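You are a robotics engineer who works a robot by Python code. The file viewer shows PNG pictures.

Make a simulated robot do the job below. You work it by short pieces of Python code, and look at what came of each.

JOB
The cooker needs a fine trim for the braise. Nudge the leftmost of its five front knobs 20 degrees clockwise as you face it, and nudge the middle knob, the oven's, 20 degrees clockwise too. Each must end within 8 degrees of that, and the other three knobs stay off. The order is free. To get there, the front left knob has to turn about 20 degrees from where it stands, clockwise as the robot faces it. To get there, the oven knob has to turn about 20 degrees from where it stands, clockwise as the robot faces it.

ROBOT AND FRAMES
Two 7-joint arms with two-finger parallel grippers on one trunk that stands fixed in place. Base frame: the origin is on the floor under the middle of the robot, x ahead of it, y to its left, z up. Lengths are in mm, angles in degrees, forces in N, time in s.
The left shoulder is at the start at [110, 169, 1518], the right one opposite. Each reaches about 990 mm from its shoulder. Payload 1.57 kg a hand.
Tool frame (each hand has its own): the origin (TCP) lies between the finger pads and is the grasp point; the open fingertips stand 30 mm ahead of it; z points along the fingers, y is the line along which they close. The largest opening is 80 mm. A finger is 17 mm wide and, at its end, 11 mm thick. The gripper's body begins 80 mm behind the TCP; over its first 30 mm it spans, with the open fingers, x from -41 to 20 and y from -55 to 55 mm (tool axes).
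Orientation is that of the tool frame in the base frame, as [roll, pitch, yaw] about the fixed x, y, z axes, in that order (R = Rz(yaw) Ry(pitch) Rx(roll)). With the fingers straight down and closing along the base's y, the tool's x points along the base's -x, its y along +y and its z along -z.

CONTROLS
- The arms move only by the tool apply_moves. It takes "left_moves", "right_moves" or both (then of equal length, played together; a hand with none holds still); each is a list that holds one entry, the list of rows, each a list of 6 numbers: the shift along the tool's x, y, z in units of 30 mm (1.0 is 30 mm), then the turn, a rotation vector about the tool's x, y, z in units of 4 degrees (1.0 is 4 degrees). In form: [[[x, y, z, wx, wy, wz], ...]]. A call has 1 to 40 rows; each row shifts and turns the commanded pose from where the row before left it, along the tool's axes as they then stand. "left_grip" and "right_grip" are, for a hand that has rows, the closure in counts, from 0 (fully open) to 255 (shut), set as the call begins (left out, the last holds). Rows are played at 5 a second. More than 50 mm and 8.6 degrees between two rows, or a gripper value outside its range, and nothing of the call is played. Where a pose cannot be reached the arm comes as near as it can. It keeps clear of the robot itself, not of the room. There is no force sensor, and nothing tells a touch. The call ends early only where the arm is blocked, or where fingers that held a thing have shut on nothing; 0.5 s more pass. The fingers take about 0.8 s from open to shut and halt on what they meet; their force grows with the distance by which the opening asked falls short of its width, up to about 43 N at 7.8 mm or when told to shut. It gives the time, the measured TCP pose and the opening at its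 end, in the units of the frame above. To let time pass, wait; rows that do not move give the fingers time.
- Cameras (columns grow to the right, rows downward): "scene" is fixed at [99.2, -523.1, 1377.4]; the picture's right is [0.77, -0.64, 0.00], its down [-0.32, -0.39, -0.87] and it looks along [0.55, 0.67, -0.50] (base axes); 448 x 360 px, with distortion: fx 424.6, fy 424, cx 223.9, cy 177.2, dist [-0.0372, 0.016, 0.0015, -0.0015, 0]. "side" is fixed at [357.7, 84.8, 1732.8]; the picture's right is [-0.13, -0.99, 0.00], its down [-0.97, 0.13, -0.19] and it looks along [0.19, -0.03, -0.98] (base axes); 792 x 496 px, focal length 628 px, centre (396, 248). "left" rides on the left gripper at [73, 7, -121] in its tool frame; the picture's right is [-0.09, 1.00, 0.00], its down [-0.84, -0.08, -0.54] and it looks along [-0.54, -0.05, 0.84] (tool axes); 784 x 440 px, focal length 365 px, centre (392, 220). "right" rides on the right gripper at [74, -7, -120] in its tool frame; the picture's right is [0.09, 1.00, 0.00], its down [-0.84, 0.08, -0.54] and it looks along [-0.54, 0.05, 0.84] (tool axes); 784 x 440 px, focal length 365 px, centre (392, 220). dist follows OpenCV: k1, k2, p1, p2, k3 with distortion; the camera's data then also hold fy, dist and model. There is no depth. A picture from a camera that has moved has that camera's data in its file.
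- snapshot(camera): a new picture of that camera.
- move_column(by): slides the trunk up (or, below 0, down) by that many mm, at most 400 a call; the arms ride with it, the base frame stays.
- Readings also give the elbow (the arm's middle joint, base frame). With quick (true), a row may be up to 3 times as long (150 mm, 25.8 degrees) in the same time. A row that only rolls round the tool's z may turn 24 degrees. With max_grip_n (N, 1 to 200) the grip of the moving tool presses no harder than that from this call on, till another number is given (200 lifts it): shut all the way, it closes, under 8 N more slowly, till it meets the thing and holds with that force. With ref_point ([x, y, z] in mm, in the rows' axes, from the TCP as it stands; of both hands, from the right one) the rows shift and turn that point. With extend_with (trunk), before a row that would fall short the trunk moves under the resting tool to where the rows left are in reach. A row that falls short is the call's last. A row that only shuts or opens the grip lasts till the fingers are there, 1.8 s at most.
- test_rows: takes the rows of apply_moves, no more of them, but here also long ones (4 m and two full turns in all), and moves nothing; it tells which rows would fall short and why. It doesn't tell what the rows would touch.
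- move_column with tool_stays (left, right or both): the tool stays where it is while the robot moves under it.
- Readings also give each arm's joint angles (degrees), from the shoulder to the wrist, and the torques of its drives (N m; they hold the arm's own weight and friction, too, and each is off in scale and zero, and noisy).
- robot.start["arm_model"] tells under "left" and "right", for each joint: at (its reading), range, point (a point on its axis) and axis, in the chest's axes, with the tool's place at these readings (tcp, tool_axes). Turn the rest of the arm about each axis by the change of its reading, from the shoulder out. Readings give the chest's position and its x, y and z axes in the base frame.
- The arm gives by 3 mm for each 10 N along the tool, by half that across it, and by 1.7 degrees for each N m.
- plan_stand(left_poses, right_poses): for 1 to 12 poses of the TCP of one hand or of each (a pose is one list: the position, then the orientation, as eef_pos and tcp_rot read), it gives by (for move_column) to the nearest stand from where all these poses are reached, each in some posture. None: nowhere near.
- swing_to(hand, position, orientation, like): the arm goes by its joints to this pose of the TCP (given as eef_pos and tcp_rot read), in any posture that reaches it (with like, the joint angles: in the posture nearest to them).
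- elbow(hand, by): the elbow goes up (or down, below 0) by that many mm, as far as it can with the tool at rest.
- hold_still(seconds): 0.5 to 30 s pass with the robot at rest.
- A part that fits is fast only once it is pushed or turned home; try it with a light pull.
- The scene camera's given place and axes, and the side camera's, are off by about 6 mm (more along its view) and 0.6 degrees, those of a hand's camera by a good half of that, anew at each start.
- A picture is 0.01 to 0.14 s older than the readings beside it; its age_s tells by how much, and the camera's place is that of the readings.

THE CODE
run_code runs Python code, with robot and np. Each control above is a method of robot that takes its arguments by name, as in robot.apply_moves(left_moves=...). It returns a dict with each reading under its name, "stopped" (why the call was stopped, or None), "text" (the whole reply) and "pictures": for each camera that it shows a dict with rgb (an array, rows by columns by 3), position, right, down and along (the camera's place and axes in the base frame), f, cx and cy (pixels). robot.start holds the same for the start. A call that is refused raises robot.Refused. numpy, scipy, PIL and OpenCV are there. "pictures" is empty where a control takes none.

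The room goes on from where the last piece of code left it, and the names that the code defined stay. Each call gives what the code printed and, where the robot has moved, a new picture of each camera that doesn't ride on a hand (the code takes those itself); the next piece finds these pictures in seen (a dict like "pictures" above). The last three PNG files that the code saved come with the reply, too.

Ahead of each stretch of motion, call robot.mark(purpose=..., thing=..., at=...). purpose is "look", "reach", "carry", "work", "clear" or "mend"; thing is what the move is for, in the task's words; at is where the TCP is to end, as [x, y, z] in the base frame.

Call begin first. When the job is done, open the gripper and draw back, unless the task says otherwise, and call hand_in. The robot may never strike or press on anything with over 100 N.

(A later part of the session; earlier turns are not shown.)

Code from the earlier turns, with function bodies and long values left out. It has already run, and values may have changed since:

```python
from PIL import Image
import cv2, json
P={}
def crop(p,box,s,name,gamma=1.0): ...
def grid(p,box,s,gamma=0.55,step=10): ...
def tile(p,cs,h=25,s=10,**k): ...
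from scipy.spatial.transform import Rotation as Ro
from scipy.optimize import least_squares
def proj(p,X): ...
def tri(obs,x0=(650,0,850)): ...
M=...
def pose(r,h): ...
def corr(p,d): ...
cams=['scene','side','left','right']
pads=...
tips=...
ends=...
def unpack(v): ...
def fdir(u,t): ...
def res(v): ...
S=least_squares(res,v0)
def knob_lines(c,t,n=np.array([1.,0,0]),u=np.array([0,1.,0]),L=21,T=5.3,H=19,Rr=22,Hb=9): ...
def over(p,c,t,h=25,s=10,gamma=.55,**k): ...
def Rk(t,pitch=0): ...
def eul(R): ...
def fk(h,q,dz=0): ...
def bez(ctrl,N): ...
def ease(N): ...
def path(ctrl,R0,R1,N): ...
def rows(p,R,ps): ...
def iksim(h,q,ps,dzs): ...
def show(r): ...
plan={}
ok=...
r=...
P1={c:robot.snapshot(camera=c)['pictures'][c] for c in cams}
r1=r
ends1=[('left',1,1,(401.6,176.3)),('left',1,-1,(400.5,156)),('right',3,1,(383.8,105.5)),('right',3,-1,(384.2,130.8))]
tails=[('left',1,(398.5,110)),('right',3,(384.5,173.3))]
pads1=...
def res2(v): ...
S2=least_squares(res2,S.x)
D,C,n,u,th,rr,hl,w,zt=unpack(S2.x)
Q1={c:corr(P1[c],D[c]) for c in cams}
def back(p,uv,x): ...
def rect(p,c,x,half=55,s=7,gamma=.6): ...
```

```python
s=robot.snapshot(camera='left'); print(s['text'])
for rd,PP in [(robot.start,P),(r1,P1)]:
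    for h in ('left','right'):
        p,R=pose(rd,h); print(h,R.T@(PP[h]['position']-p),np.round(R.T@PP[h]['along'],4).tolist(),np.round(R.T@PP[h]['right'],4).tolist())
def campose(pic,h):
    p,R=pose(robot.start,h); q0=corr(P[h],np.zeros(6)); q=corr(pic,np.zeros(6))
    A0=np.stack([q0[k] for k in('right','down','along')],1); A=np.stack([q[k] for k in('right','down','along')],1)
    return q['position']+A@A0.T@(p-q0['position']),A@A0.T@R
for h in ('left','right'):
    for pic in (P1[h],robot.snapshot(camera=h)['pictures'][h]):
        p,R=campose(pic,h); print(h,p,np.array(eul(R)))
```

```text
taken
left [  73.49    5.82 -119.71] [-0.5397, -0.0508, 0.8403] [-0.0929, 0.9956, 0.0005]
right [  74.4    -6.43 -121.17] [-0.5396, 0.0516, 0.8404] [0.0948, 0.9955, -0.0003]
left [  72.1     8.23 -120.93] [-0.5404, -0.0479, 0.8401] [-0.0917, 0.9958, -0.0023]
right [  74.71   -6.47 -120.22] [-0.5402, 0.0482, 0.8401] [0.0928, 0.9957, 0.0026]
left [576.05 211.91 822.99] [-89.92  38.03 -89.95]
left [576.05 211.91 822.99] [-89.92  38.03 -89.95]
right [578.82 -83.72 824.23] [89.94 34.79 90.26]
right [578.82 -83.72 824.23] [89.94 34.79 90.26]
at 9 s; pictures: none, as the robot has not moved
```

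```python
nom={}
for h,pos in [('left',[73,7,-121.]),('right',[74,-7,-120.])]:
    d={'position':np.array(pos),'f':364.8,'cx':392.,'cy':220.}
    for k in('right','down','along'): d[k]=(pose(robot.start,h)[1].T@P[h][k]+pose(r1,h)[1].T@P1[h][k])/2
    nom[h]=corr(d,np.zeros(6))
def campose(pic,h):
    q=corr(pic,np.zeros(6)); A0=np.stack([nom[h][k] for k in('right','down','along')],1); A=np.stack([q[k] for k in('right','down','along')],1)
    R=A@A0.T; return q['position']-R@nom[h]['position'],R
def est(rd,pic,h):
    a,A=pose(rd,h); b,B=campose(pic,h); return (a+b)/2,Ro.from_matrix([A,B]).mean().as_matrix()
def handcam(h,p,R,d,rgb=None):
    q=corr(nom[h],d); q['position']=p+R@q['position']
    for k in('right','down','along'): q[k]=R@q[k]
    q['rgb']=rgb; return q
T0={(i,h):est(rd,PP[h],h) for i,(rd,PP) in enumerate([(robot.start,P),(r1,P1)]) for h in('left','right')}
def tools(v): return {k:(T0[k][0]+v[38+3*j:41+3*j],T0[k][1]) for j,k in enumerate(T0)}
def res3(v):
    D,C,n,u,th,r,hl,w,zt=unpack(v); T=tools(v); o=list(v[38:50]/0.7)
    Q={c:corr(P[c],D[c]) for c in cams[:2]}; Q1={}
    for h in cams[2:]: Q[h]=handcam(h,*T[0,h],D[h]); Q1[h]=handcam(h,*T[1,h],D[h])
    for k in M:
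        for c,uv in M[k].items(): o+=list((proj(Q[c],C[k]+r*fdir(u,th[k]))[0]-uv)/0.4)
    for c,k,e,uv in ends: o+=list((proj(Q[c],C[k]+(r+e*hl)*fdir(u,th[k]))[0]-uv)/0.5)
    for c,k,e,uv in ends1: o+=list((proj(Q1[c],C[k]+(r+e*hl)*fdir(u,th[k]))[0]-uv)/np.array([.3,.6]))
    for c,k,uv in tails: o+=list((proj(Q1[c],C[k]-(r+hl+1)*fdir(u,th[k]))[0]-uv)/np.array([.3,2]))
    for i,pd,QQ,g in[(0,pads,Q,40),(1,pads1,Q1,23)]:
      for h in pd:
        p,R=T[i,h]
        for (a,b),uv in pd[h]: o+=list((proj(QQ[h],p+R@np.array([a*w,b*(g+v[50]),zt]))[0]-uv)/0.7)
    for c,h,s,uv in tips:
        p,R=T[0,h]; o+=list((proj(Q[c],p+R@np.array([0,s*45.5,zt]))[0]-uv)/0.9)
    for c in cams:
        k=1 if c in('scene','side') else .6
        o+=list(D[c]/(k*np.array([5,5,10,.5,.5,.5])))
    o+=[(zt-30)/0.7,(w-8.3)/1,(r-10)/4,v[50]/.5]
    return np.array(o)
S3=least_squares(res3,np.r_[S2.x,np.zeros(13)]); D,C,n,u,th,rr,hl,w,zt=unpack(S3.x); T=tools(S3.x)
print(S3.cost,D,C,S3.x[27],th,rr,hl,w,zt,S3.x[38:],sep='\n')
for h,k,t in[('left',1,130),('right',3,230)]:
    p,R=T[1,h]; print(h,p,'knob in tool',R.T@(C[k]-p),np.degrees(Ro.from_matrix(R.T@Rk(t)).as_rotvec()))
```

```text
21.539681028313243
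{'scene': array([ 3.89,  3.95, -3.03, -0.54,  0.72, -0.13]), 'side': array([-3.83, -2.11,  3.68, -0.09,  0.16, -0.23]), 'left': array([-3.32, -3.01,  3.91, -0.13, -0.25, -0.05]), 'right': array([ 2.14,  2.3 , 10.39,  0.12,  0.25,  0.22])}
{1: array([648.19, 210.49, 824.25]), 2: array([648.21, 110.26, 824.25]), 3: array([648.24, -83.71, 824.25]), 4: array([ 648.26, -277.98,  824.25]), 5: array([ 648.28, -378.31,  824.25])}
0.008255019602281873
{1: np.float64(-49.87847122243094), 2: 0, 3: np.float64(-130.07393918487804), 4: 0, 5: 0}
11.696164450852509
6.465840871778426
8.21351015508233
29.55857843188903
[ 0.08 -0.42  0.34 -0.22 -0.51 -0.01 -0.18  0.18  0.28  0.25  0.77 -0.54
  0.43]
left [577.15 209.99 824.3 ] knob in tool [-0.35  0.55 71.05] [-0.16  0.01  1.92]
right [578.03 -82.48 824.19] knob in tool [-1.34 -1.06 70.2 ] [ 0.34 -0.22 -5.13]
at 9 s; pictures: none, as the robot has not moved
```

```python
def rel(shift,rot,N):
    return rows(np.zeros(3),np.eye(3),path([np.zeros(3),shift],np.eye(3),Ro.from_rotvec(np.radians(rot)).as_matrix(),N))
def shot(h):
    pic=robot.snapshot(camera=h)['pictures'][h]; return corr(pic,D[h])
robot.mark(purpose='reach',thing='front left knob',at=[631,210.5,824])
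r=robot.apply_moves(left_moves=rel([-0.35,0.55,54],[0,0,1.9],7)); show(r)
a=shot('left'); sd=shot('side')
Image.fromarray(np.hstack([over(a,C[1],-50,h=90,s=4,L=19,T=5.5,Rr=20.5,H=18.5,gamma=.5),grid(sd,(250,140,340,230),8,gamma=.6)])).save('a.png')
```

```text
stopped None
clock 10.7
left_eef_pos [630.6, 208.3, 824.0]
left_tcp_rot [-90.3, 39.8, -90.1]
left_grip_width 46.0
left_joint angles [69.0, -8.0, -25.8, 18.8, 52.1, -20.4, -77.4]
left_joint torques [0.1, 2.83, -7.09, 0.52, 1.11, -0.4, -0.07]
left_elbow [265.6, 87.6, 923.4]
right_eef_pos [578.1, -83.6, 824.7]
right_tcp_rot [89.9, 35.0, 90.3]
right_grip_width 46.1
right_joint angles [0.2, -4.6, -11.8, 21.8, -21.2, 5.5, 52.5]
right_joint torques [0.85, 4.04, -4.08, 4.03, -0.08, 0.83, -0.1]
right_elbow [138.1, -88.7, 872.5]
left joints allow a turn about the tool's z of [100.0, -290.0]
trunk travel left (down, up) [-682.0, 208.0]
chest position [1.5, 0.1, 1282.1]
at 11 s; pictures: scene, side, a.png
```

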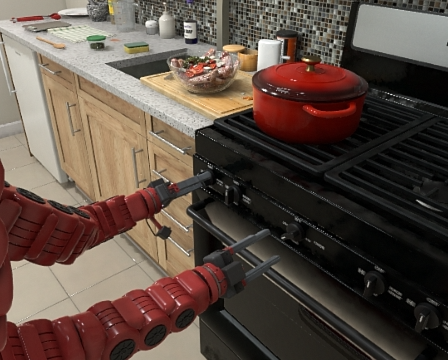

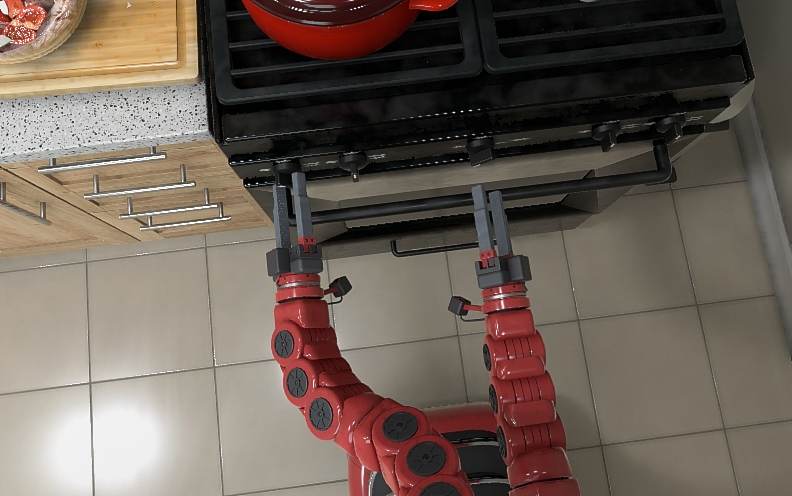

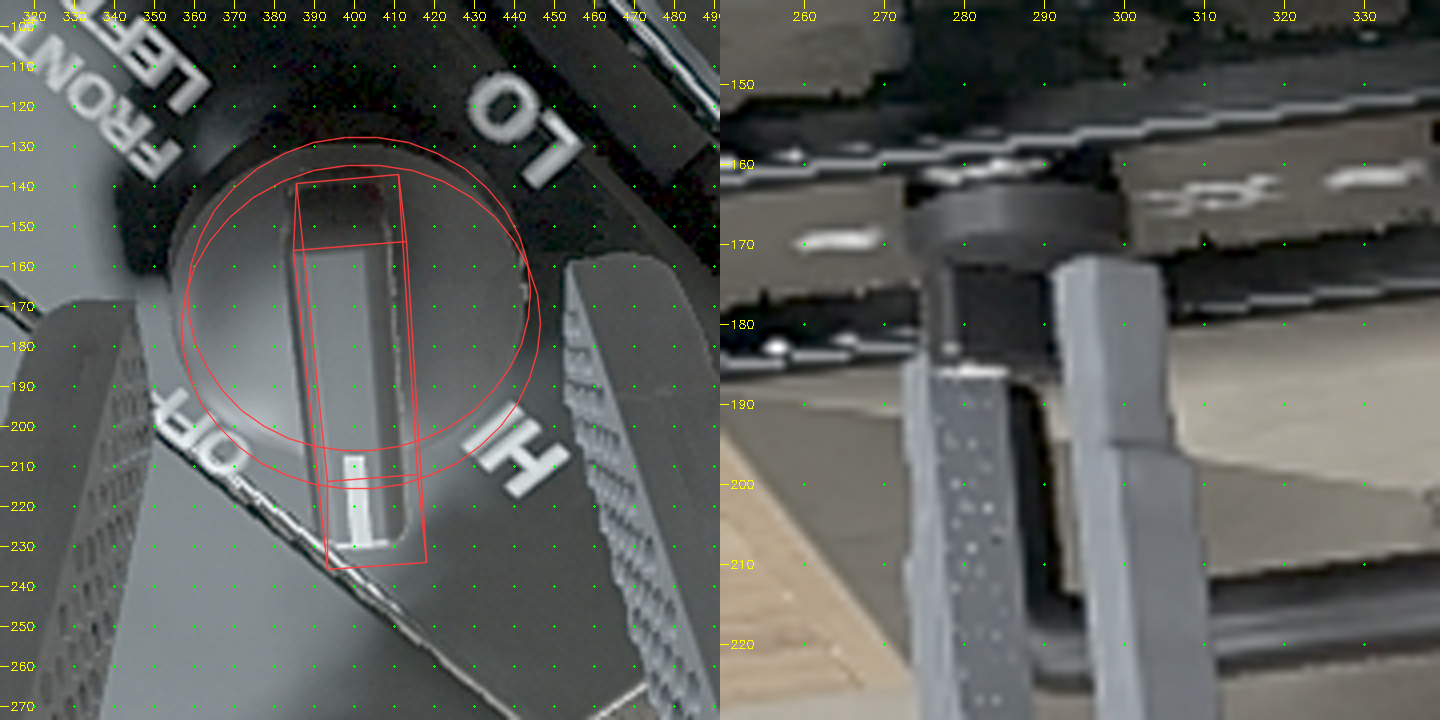

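```python
robot.mark(purpose='work',thing='front left knob',at=[631,210,824])
r=robot.apply_moves(left_moves=[[[0,0,0,0,0,0]]],left_grip=255,max_grip_n=25); show(r)
a=shot('left')
if r['stopped'] is None and 6<r['left_grip_width']<14:
    r=robot.apply_moves(left_moves=rel([0,0,0],[0,0,20],7)); show(r)
b=shot('left')
Image.fromarray(np.hstack([rect(a,C[1],649),rect(b,C[1],649)])).save('a.png')
```

```text
stopped None
clock 12.5
left_eef_pos [630.9, 210.0, 825.0]
left_tcp_rot [-89.8, 39.8, -90.0]
left_grip_width 11.2
left_joint angles [69.2, -8.0, -25.7, 18.8, 52.6, -20.5, -77.8]
left_joint torques [1.33, 3.04, -6.09, 1.75, 1.17, 0.89, -0.13]
left_elbow [264.6, 86.4, 920.9]
right_eef_pos [578.0, -83.8, 824.6]
right_tcp_rot [89.9, 34.9, 90.2]
right_grip_width 46.1
right_joint angles [0.2, -4.6, -11.8, 21.7, -21.2, 5.6, 52.5]
right_joint torques [0.64, 4.21, -4.05, 4.03, -0.11, 0.8, -0.07]
right_elbow [139.6, -86.0, 873.1]
left joints allow a turn about the tool's z of [100.0, -290.0]
trunk travel left (down, up) [-682.0, 208.0]
chest position [1.2, -0.2, 1282.2]
stopped None
clock 14.3
left_eef_pos [630.9, 210.3, 824.9]
left_tcp_rot [-90.0, 59.8, -90.2]
left_grip_width 11.2
left_joint angles [66.1, -7.3, -24.8, 18.8, 55.6, -19.7, -96.5]
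left_joint torques [2.12, 9.21, -8.98, 5.99, 1.85, 0.89, -0.18]
left_elbow [259.3, 88.5, 915.9]
right_eef_pos [578.0, -84.0, 824.6]
right_tcp_rot [89.9, 34.9, 90.2]
right_grip_width 46.1
right_joint angles [0.2, -4.6, -11.8, 21.7, -21.2, 5.5, 52.5]
right_joint torques [0.68, 3.99, -4.11, 4.06, -0.09, 0.8, -0.07]
right_elbow [139.6, -86.0, 873.1]
left joints allow a turn about the tool's z of [80.0, -310.0]
trunk travel left (down, up) [-682.0, 208.0]
chest position [1.1, -0.4, 1282.1]
at 14 s; pictures: scene, side, a.png
```

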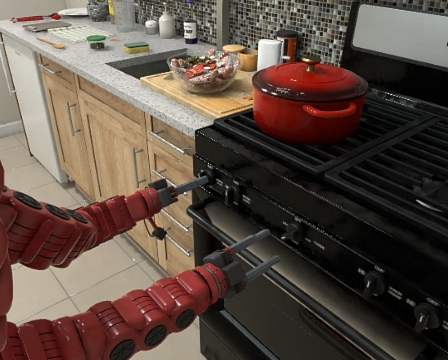

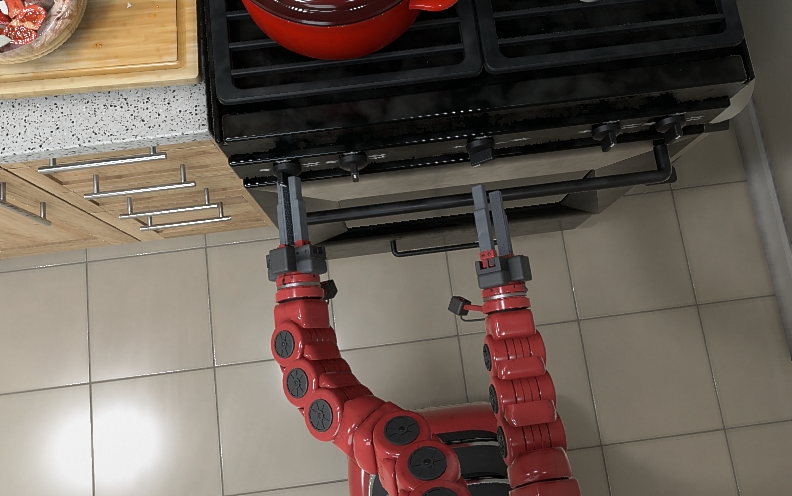

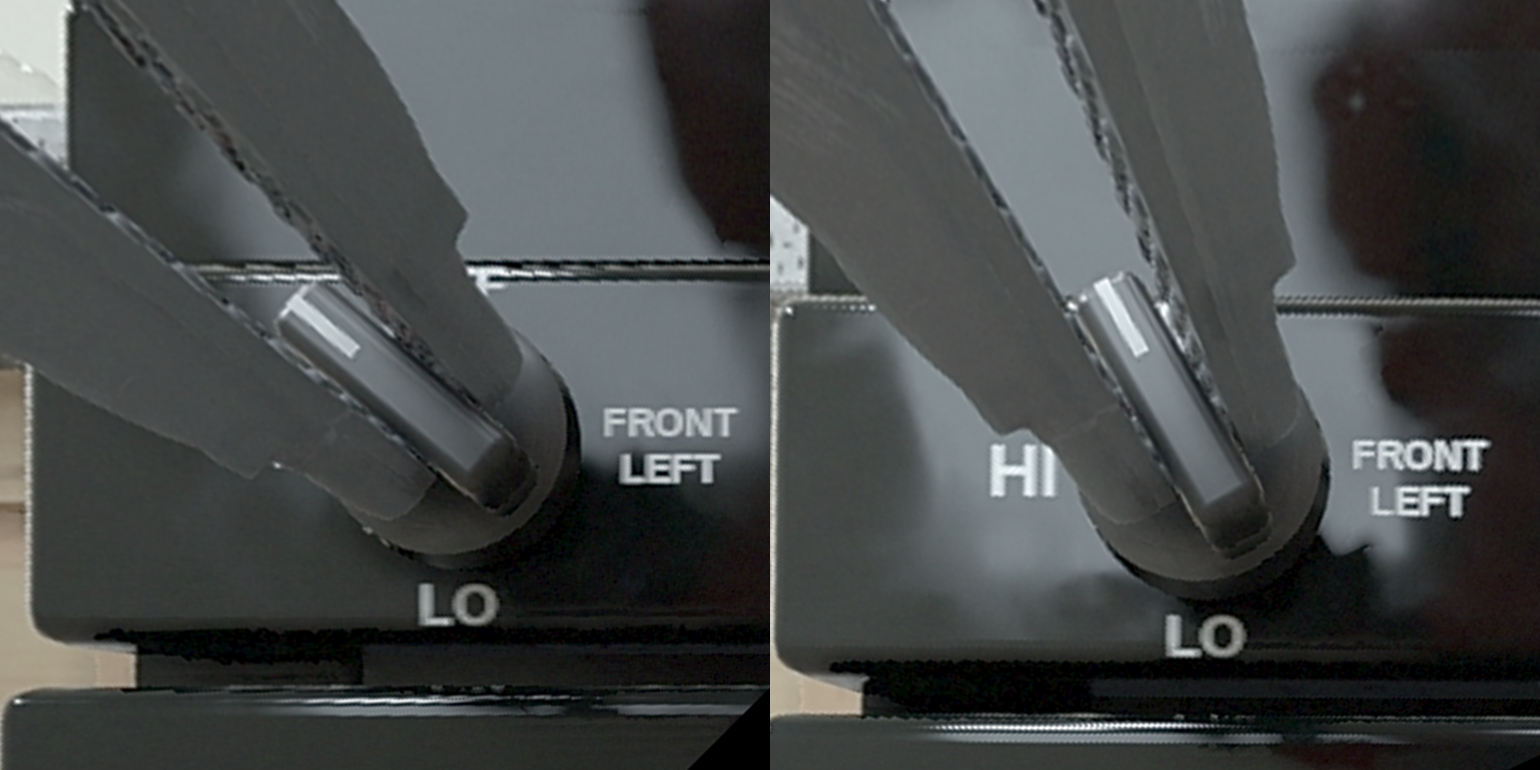

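```python
robot.mark(purpose='clear',thing='front left knob',at=[541,210,824])
mv=[[[0]*6]*3+rel([0,0,-90],[0,0,0],7)[0]]
print(robot.test_rows(left_moves=mv)['text'])
r=robot.apply_moves(left_moves=mv,left_grip=110); show(r)
b=shot('left')
if r['stopped'] is None:
    robot.mark(purpose='reach',thing='oven knob',at=[631,-83.7,824])
    r=robot.apply_moves(right_moves=rel([-1.2,-1.0,53.5],[0.2,-0.1,-5.1],7)); show(r)
a=shot('right'); sd=shot('side')
Image.fromarray(np.hstack([over(a,C[3],-130,h=90,s=4,L=19,T=5.5,Rr=20.5,H=18.5,gamma=.8),grid(sd,(440,120,530,210),8,gamma=.6)])).save('a.png')
Image.fromarray(rect(b,C[1],649)).save('b.png')
```

```text
every row is in reach
stopped None
clock 17.2
left_eef_pos [543.5, 209.7, 823.5]
left_tcp_rot [-90.5, 59.9, -90.4]
left_grip_width 45.8
left_joint angles [68.4, -11.9, -22.5, 24.6, 56.0, -25.7, -90.3]
left_joint torques [0.5, 1.75, -4.36, 1.15, 1.45, -0.12, -0.15]
left_elbow [214.2, 58.1, 917.8]
right_eef_pos [578.1, -83.8, 824.4]
right_tcp_rot [89.9, 35.0, 90.3]
right_grip_width 46.1
right_joint angles [0.1, -4.6, -11.8, 21.8, -21.2, 5.5, 52.5]
right_joint torques [0.07, 4.02, -4.27, 3.89, -0.12, 0.83, -0.04]
right_elbow [139.6, -86.0, 873.1]
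left joints allow a turn about the tool's z of [80.0, -290.0]
trunk travel left (down, up) [-682.0, 208.0]
chest position [1.2, 0.6, 1281.6]
stopped None
clock 18.9
left_eef_pos [543.0, 209.6, 823.3]
left_tcp_rot [-90.2, 59.9, -90.3]
left_grip_width 45.8
left_joint angles [68.7, -11.9, -22.3, 24.5, 56.3, -25.8, -90.3]
left_joint torques [0.65, 1.66, -4.53, 1.39, 1.52, -0.36, -0.13]
left_elbow [214.2, 58.1, 917.8]
right_eef_pos [632.5, -85.5, 823.5]
right_tcp_rot [90.0, 39.9, 89.9]
right_grip_width 46.1
right_joint angles [5.2, -1.4, -12.2, 19.0, -22.6, 5.6, 47.4]
right_joint torques [1.12, 5.06, -4.69, 5.13, -0.15, 0.73, -0.1]
right_elbow [194.6, -87.6, 871.6]
right joints allow a turn about the tool's z of [180.0, -100.0]
trunk travel left (down, up) [-682.0, 208.0]
chest position [1.4, 0.6, 1281.6]
at 19 s; pictures: scene, side, a.png, b.png
```

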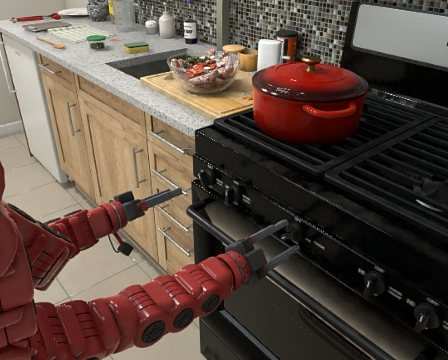

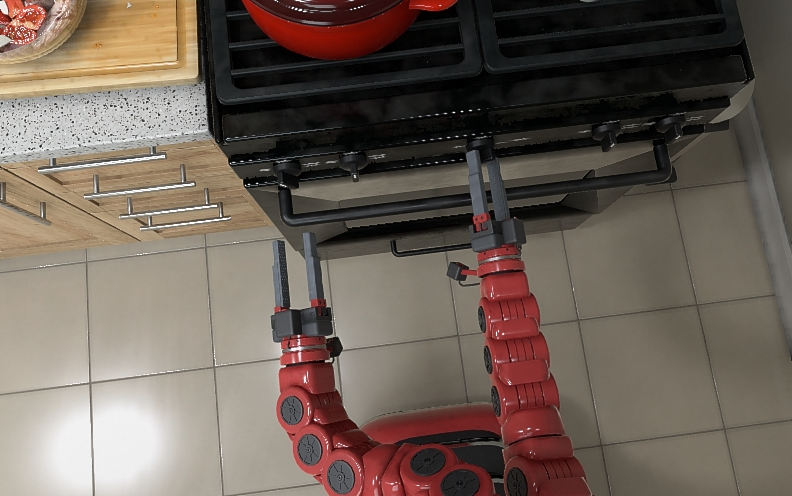

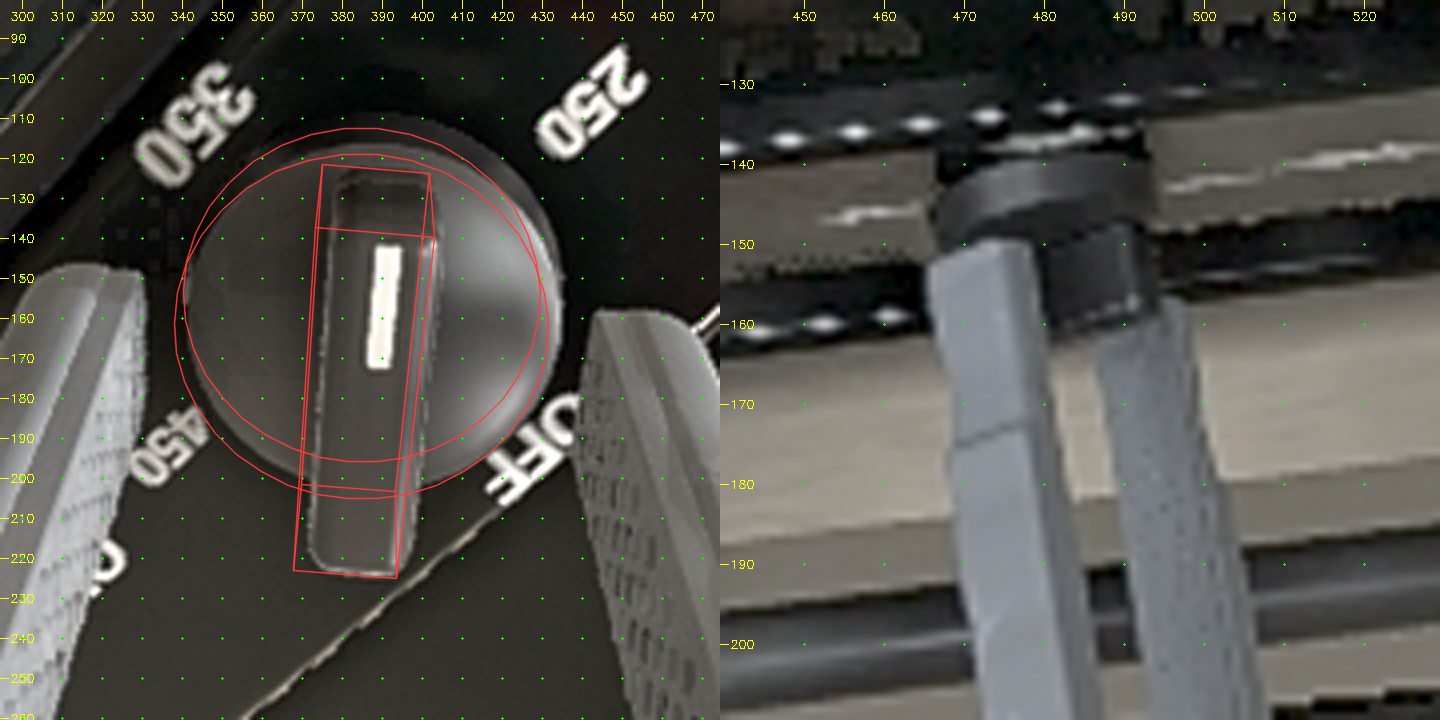

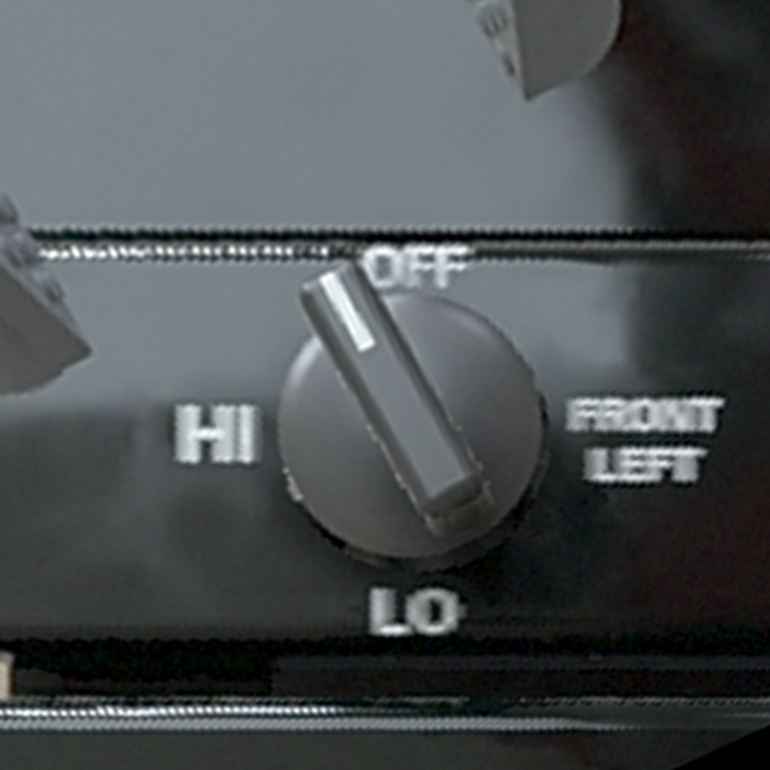

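```python
robot.mark(purpose='work',thing='oven knob',at=[632,-84,824])
r=robot.apply_moves(right_moves=[[[0,1.3/30,0,0,0,0]]+[[0]*6]*5],right_grip=255,max_grip_n=25); show(r)
a=shot('right')
if r['stopped'] is None and 6<r['right_grip_width']<13:
    r=robot.apply_moves(right_moves=rel([0,0,0],[0,0,20],7)); show(r)
b=shot('right')
Image.fromarray(np.hstack([rect(a,C[3],649),rect(b,C[3],649)])).save('a.png')
```

```text
stopped None
clock 20.7
left_eef_pos [543.1, 209.8, 823.2]
left_tcp_rot [-90.2, 59.9, -90.3]
left_grip_width 45.8
left_joint angles [68.7, -11.9, -22.3, 24.5, 56.3, -25.8, -90.3]
left_joint torques [0.4, 1.58, -4.5, 1.29, 1.49, -0.37, -0.09]
left_elbow [212.7, 57.8, 916.4]
right_eef_pos [632.7, -83.2, 825.2]
right_tcp_rot [90.0, 40.2, 90.1]
right_grip_width 11.2
right_joint angles [5.0, -1.4, -12.2, 19.1, -22.7, 5.6, 47.2]
right_joint torques [0.75, 2.72, -5.25, 2.25, 0.02, 0.72, -0.08]
right_elbow [194.6, -86.6, 874.2]
right joints allow a turn about the tool's z of [180.0, -100.0]
trunk travel left (down, up) [-682.0, 208.0]
chest position [1.6, 0.7, 1281.6]
stopped None
clock 22.3
left_eef_pos [543.1, 209.9, 823.2]
left_tcp_rot [-90.2, 59.9, -90.3]
left_grip_width 45.8
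left_joint angles [68.7, -11.9, -22.3, 24.5, 56.3, -25.8, -90.3]
left_joint torques [0.51, 1.56, -4.43, 1.35, 1.49, -0.36, -0.12]
left_elbow [212.7, 57.8, 916.4]
right_eef_pos [632.7, -83.2, 825.2]
right_tcp_rot [90.0, 20.1, 90.0]
right_grip_width 11.2
right_joint angles [2.4, -1.2, -10.9, 19.2, -13.2, 5.4, 60.7]
right_joint torques [0.52, 1.62, -3.19, 0.18, 0.02, -0.75, -0.03]
right_elbow [192.4, -93.2, 871.7]
right joints allow a turn about the tool's z of [160.0, -110.0]
trunk travel left (down, up) [-682.0, 208.0]
chest position [1.6, 0.7, 1281.6]
at 22 s; pictures: scene, side, a.png
```

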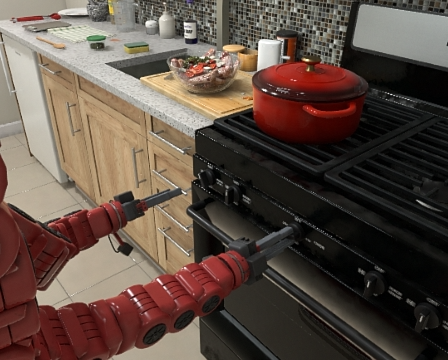

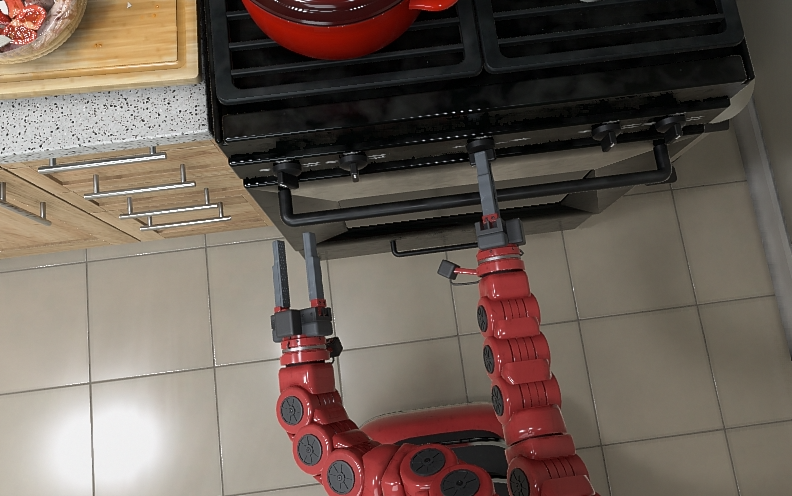

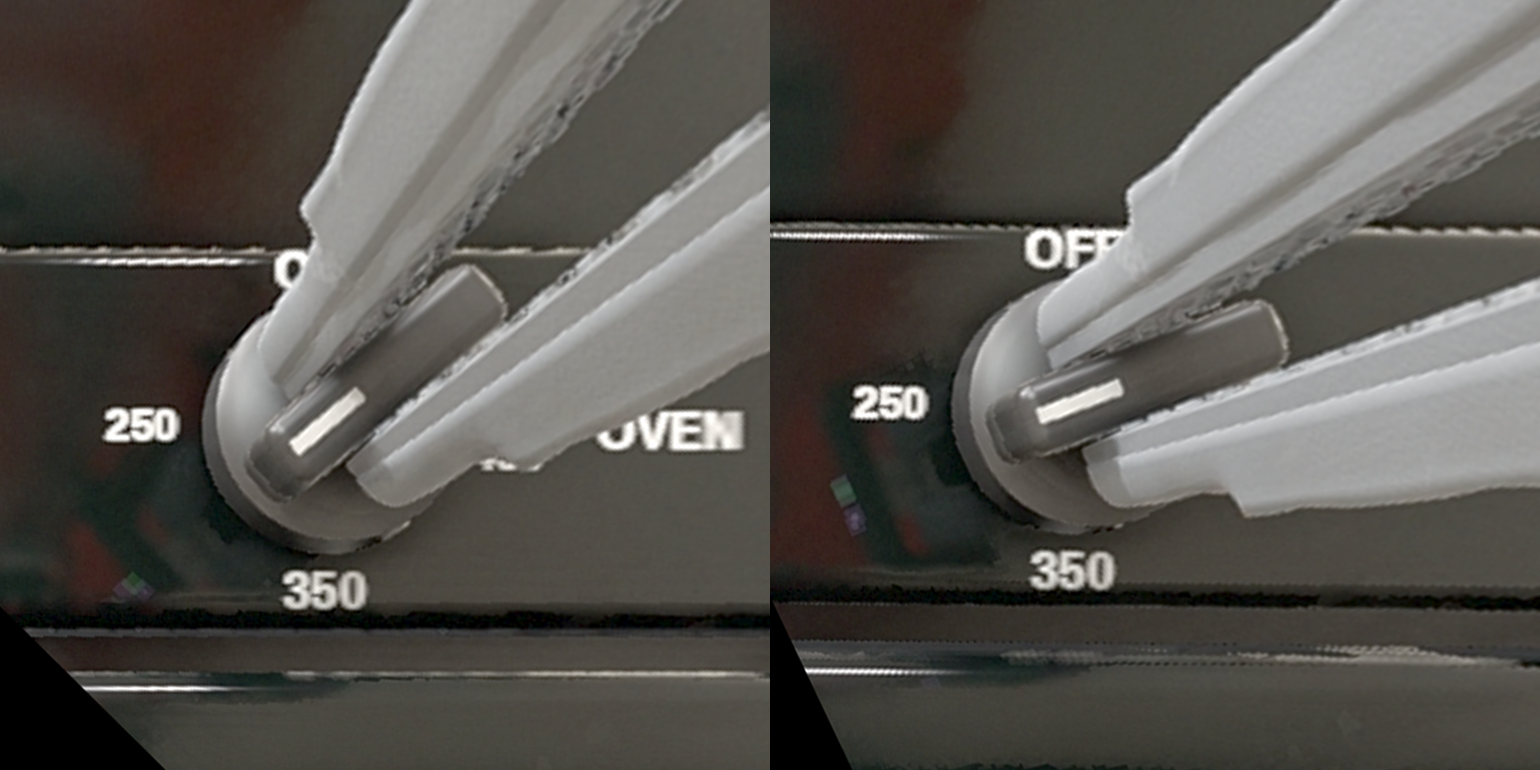

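```python
robot.mark(purpose='clear',thing='oven knob',at=[542,-84,824])
mv=[[[0]*6]*3+rel([0,0,-90],[0,0,0],7)[0]]
print(robot.test_rows(right_moves=mv)['text'])
r=robot.apply_moves(right_moves=mv,right_grip=110); show(r)
F={c:shot(c) for c in cams}
ims=[rect(F['left'],C[1],649),rect(F['right'],C[3],649)]
Image.fromarray(np.hstack(ims)).save('a.png')
for im,t in zip(ims,(-30,-110)):
    g=im.mean(2); c=np.array([385+82*np.sin(np.radians(t)),385-82*np.cos(np.radians(t))])
    nn,lab,st,cen=cv2.connectedComponentsWithStats((g>175).astype(np.uint8))
    i=1+np.argmin(np.linalg.norm(cen[1:]-c,axis=1)); yx=np.argwhere(lab==i); e=np.linalg.eigh(np.cov(yx.T))[1][:,1]
    print('mark angle',np.degrees(np.arctan2(e[1],-e[0]))%180-180)
Image.fromarray(np.vstack([grid(p,(250,100,710,200),3) for p in (P['side'],F['side'])])).save('b.png')
```

```text
every row is in reach
stopped None
clock 25.6
left_eef_pos [543.1, 209.7, 823.3]
left_tcp_rot [-90.2, 59.9, -90.3]
left_grip_width 45.8
left_joint angles [68.7, -11.8, -22.3, 24.5, 56.3, -25.8, -90.4]
left_joint torques [0.23, 1.57, -4.55, 1.33, 1.45, -0.39, -0.09]
left_elbow [212.7, 57.8, 916.4]
right_eef_pos [543.3, -83.0, 825.1]
right_tcp_rot [90.2, 20.0, 90.0]
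right_grip_width 45.9
right_joint angles [-4.4, -6.6, -11.6, 23.5, -13.0, 5.4, 60.8]
right_joint torques [0.97, 3.54, -3.84, 4.17, -0.21, 0.62, -0.1]
right_elbow [104.2, -94.4, 877.5]
right joints allow a turn about the tool's z of [170.0, -160.0]
trunk travel left (down, up) [-682.0, 208.0]
chest position [1.0, 0.6, 1281.6]
mark angle -30.121264395822607
mark angle -109.98709826670002
at 26 s; pictures: scene, side, a.png, b.png
```

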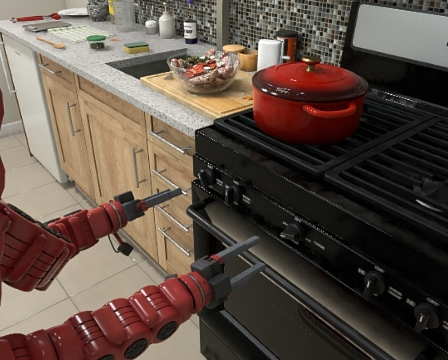

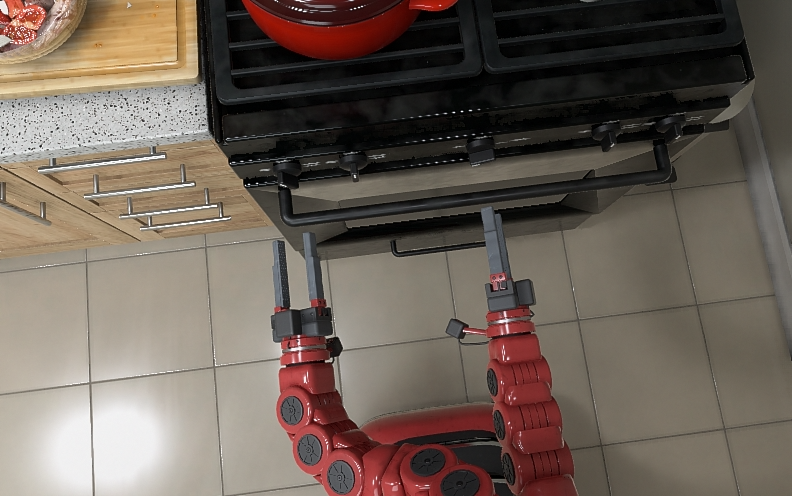

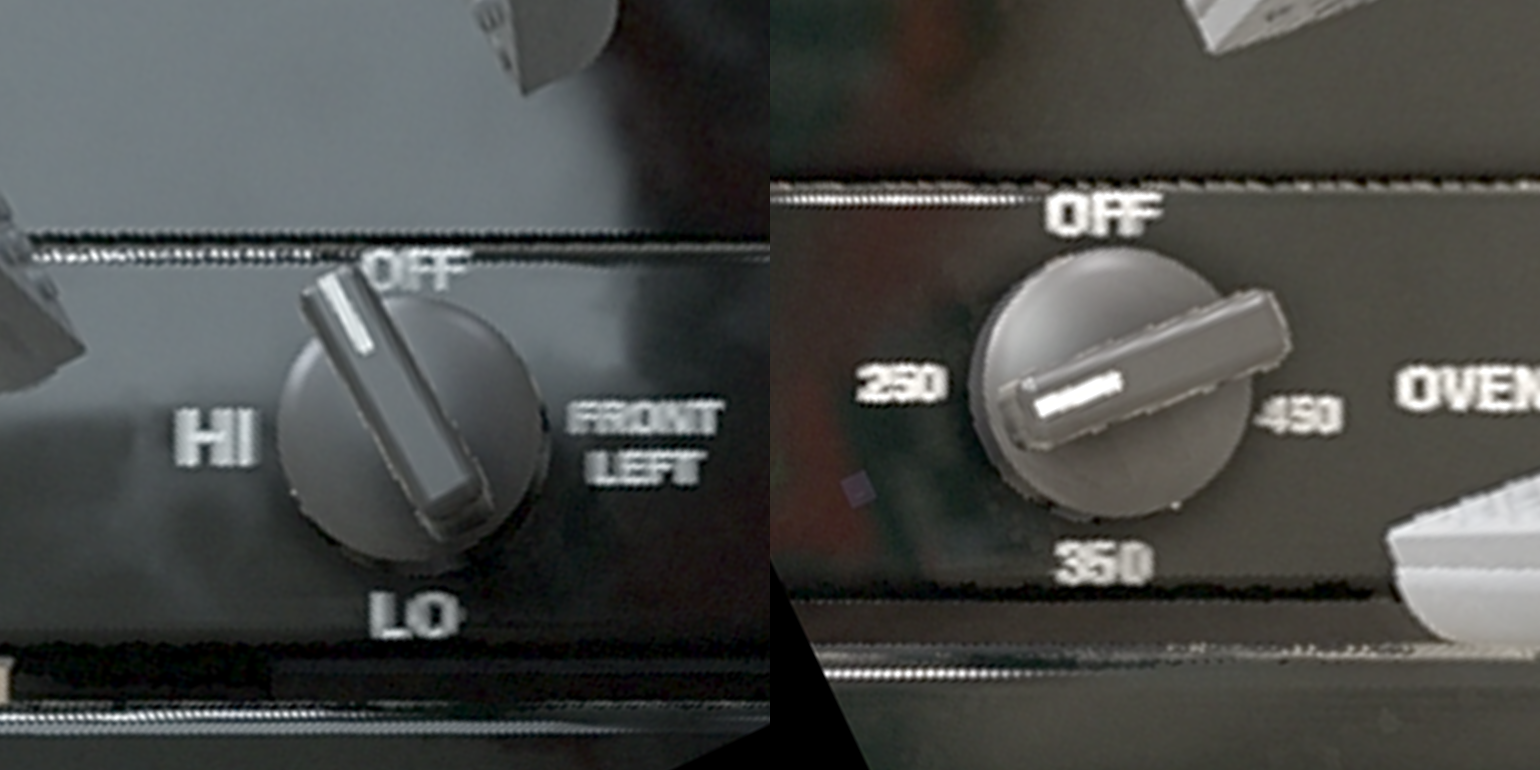

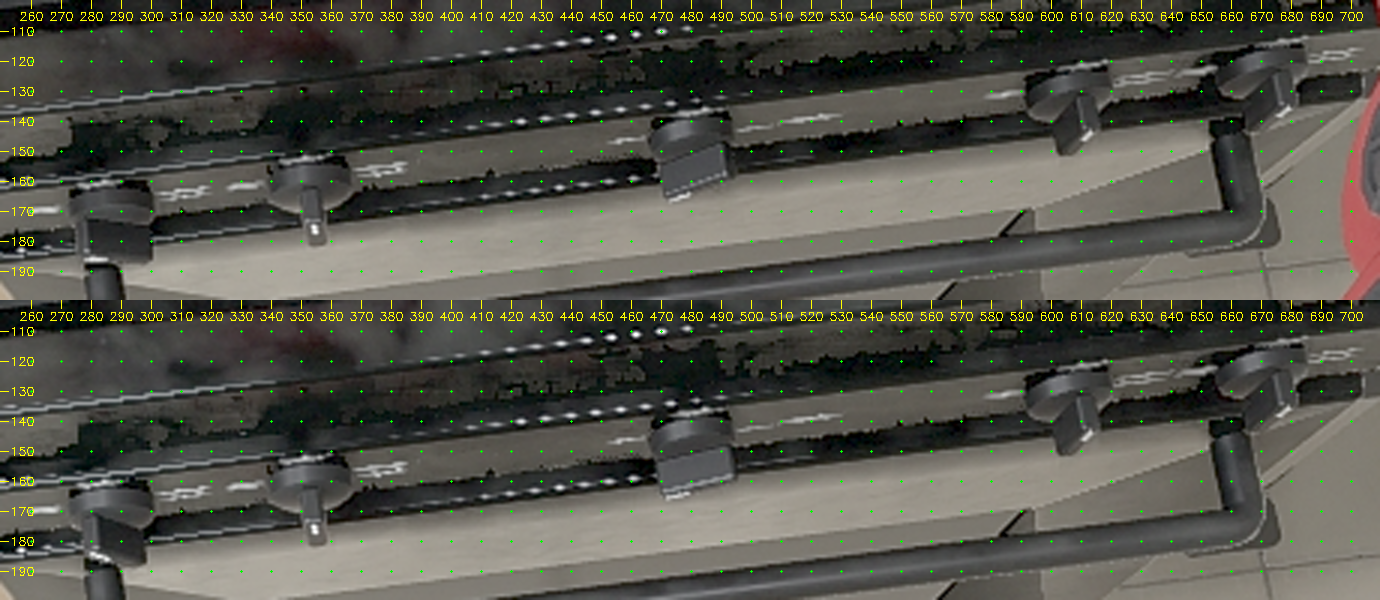

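Request:
hand_in()

```text
Handed in.
```

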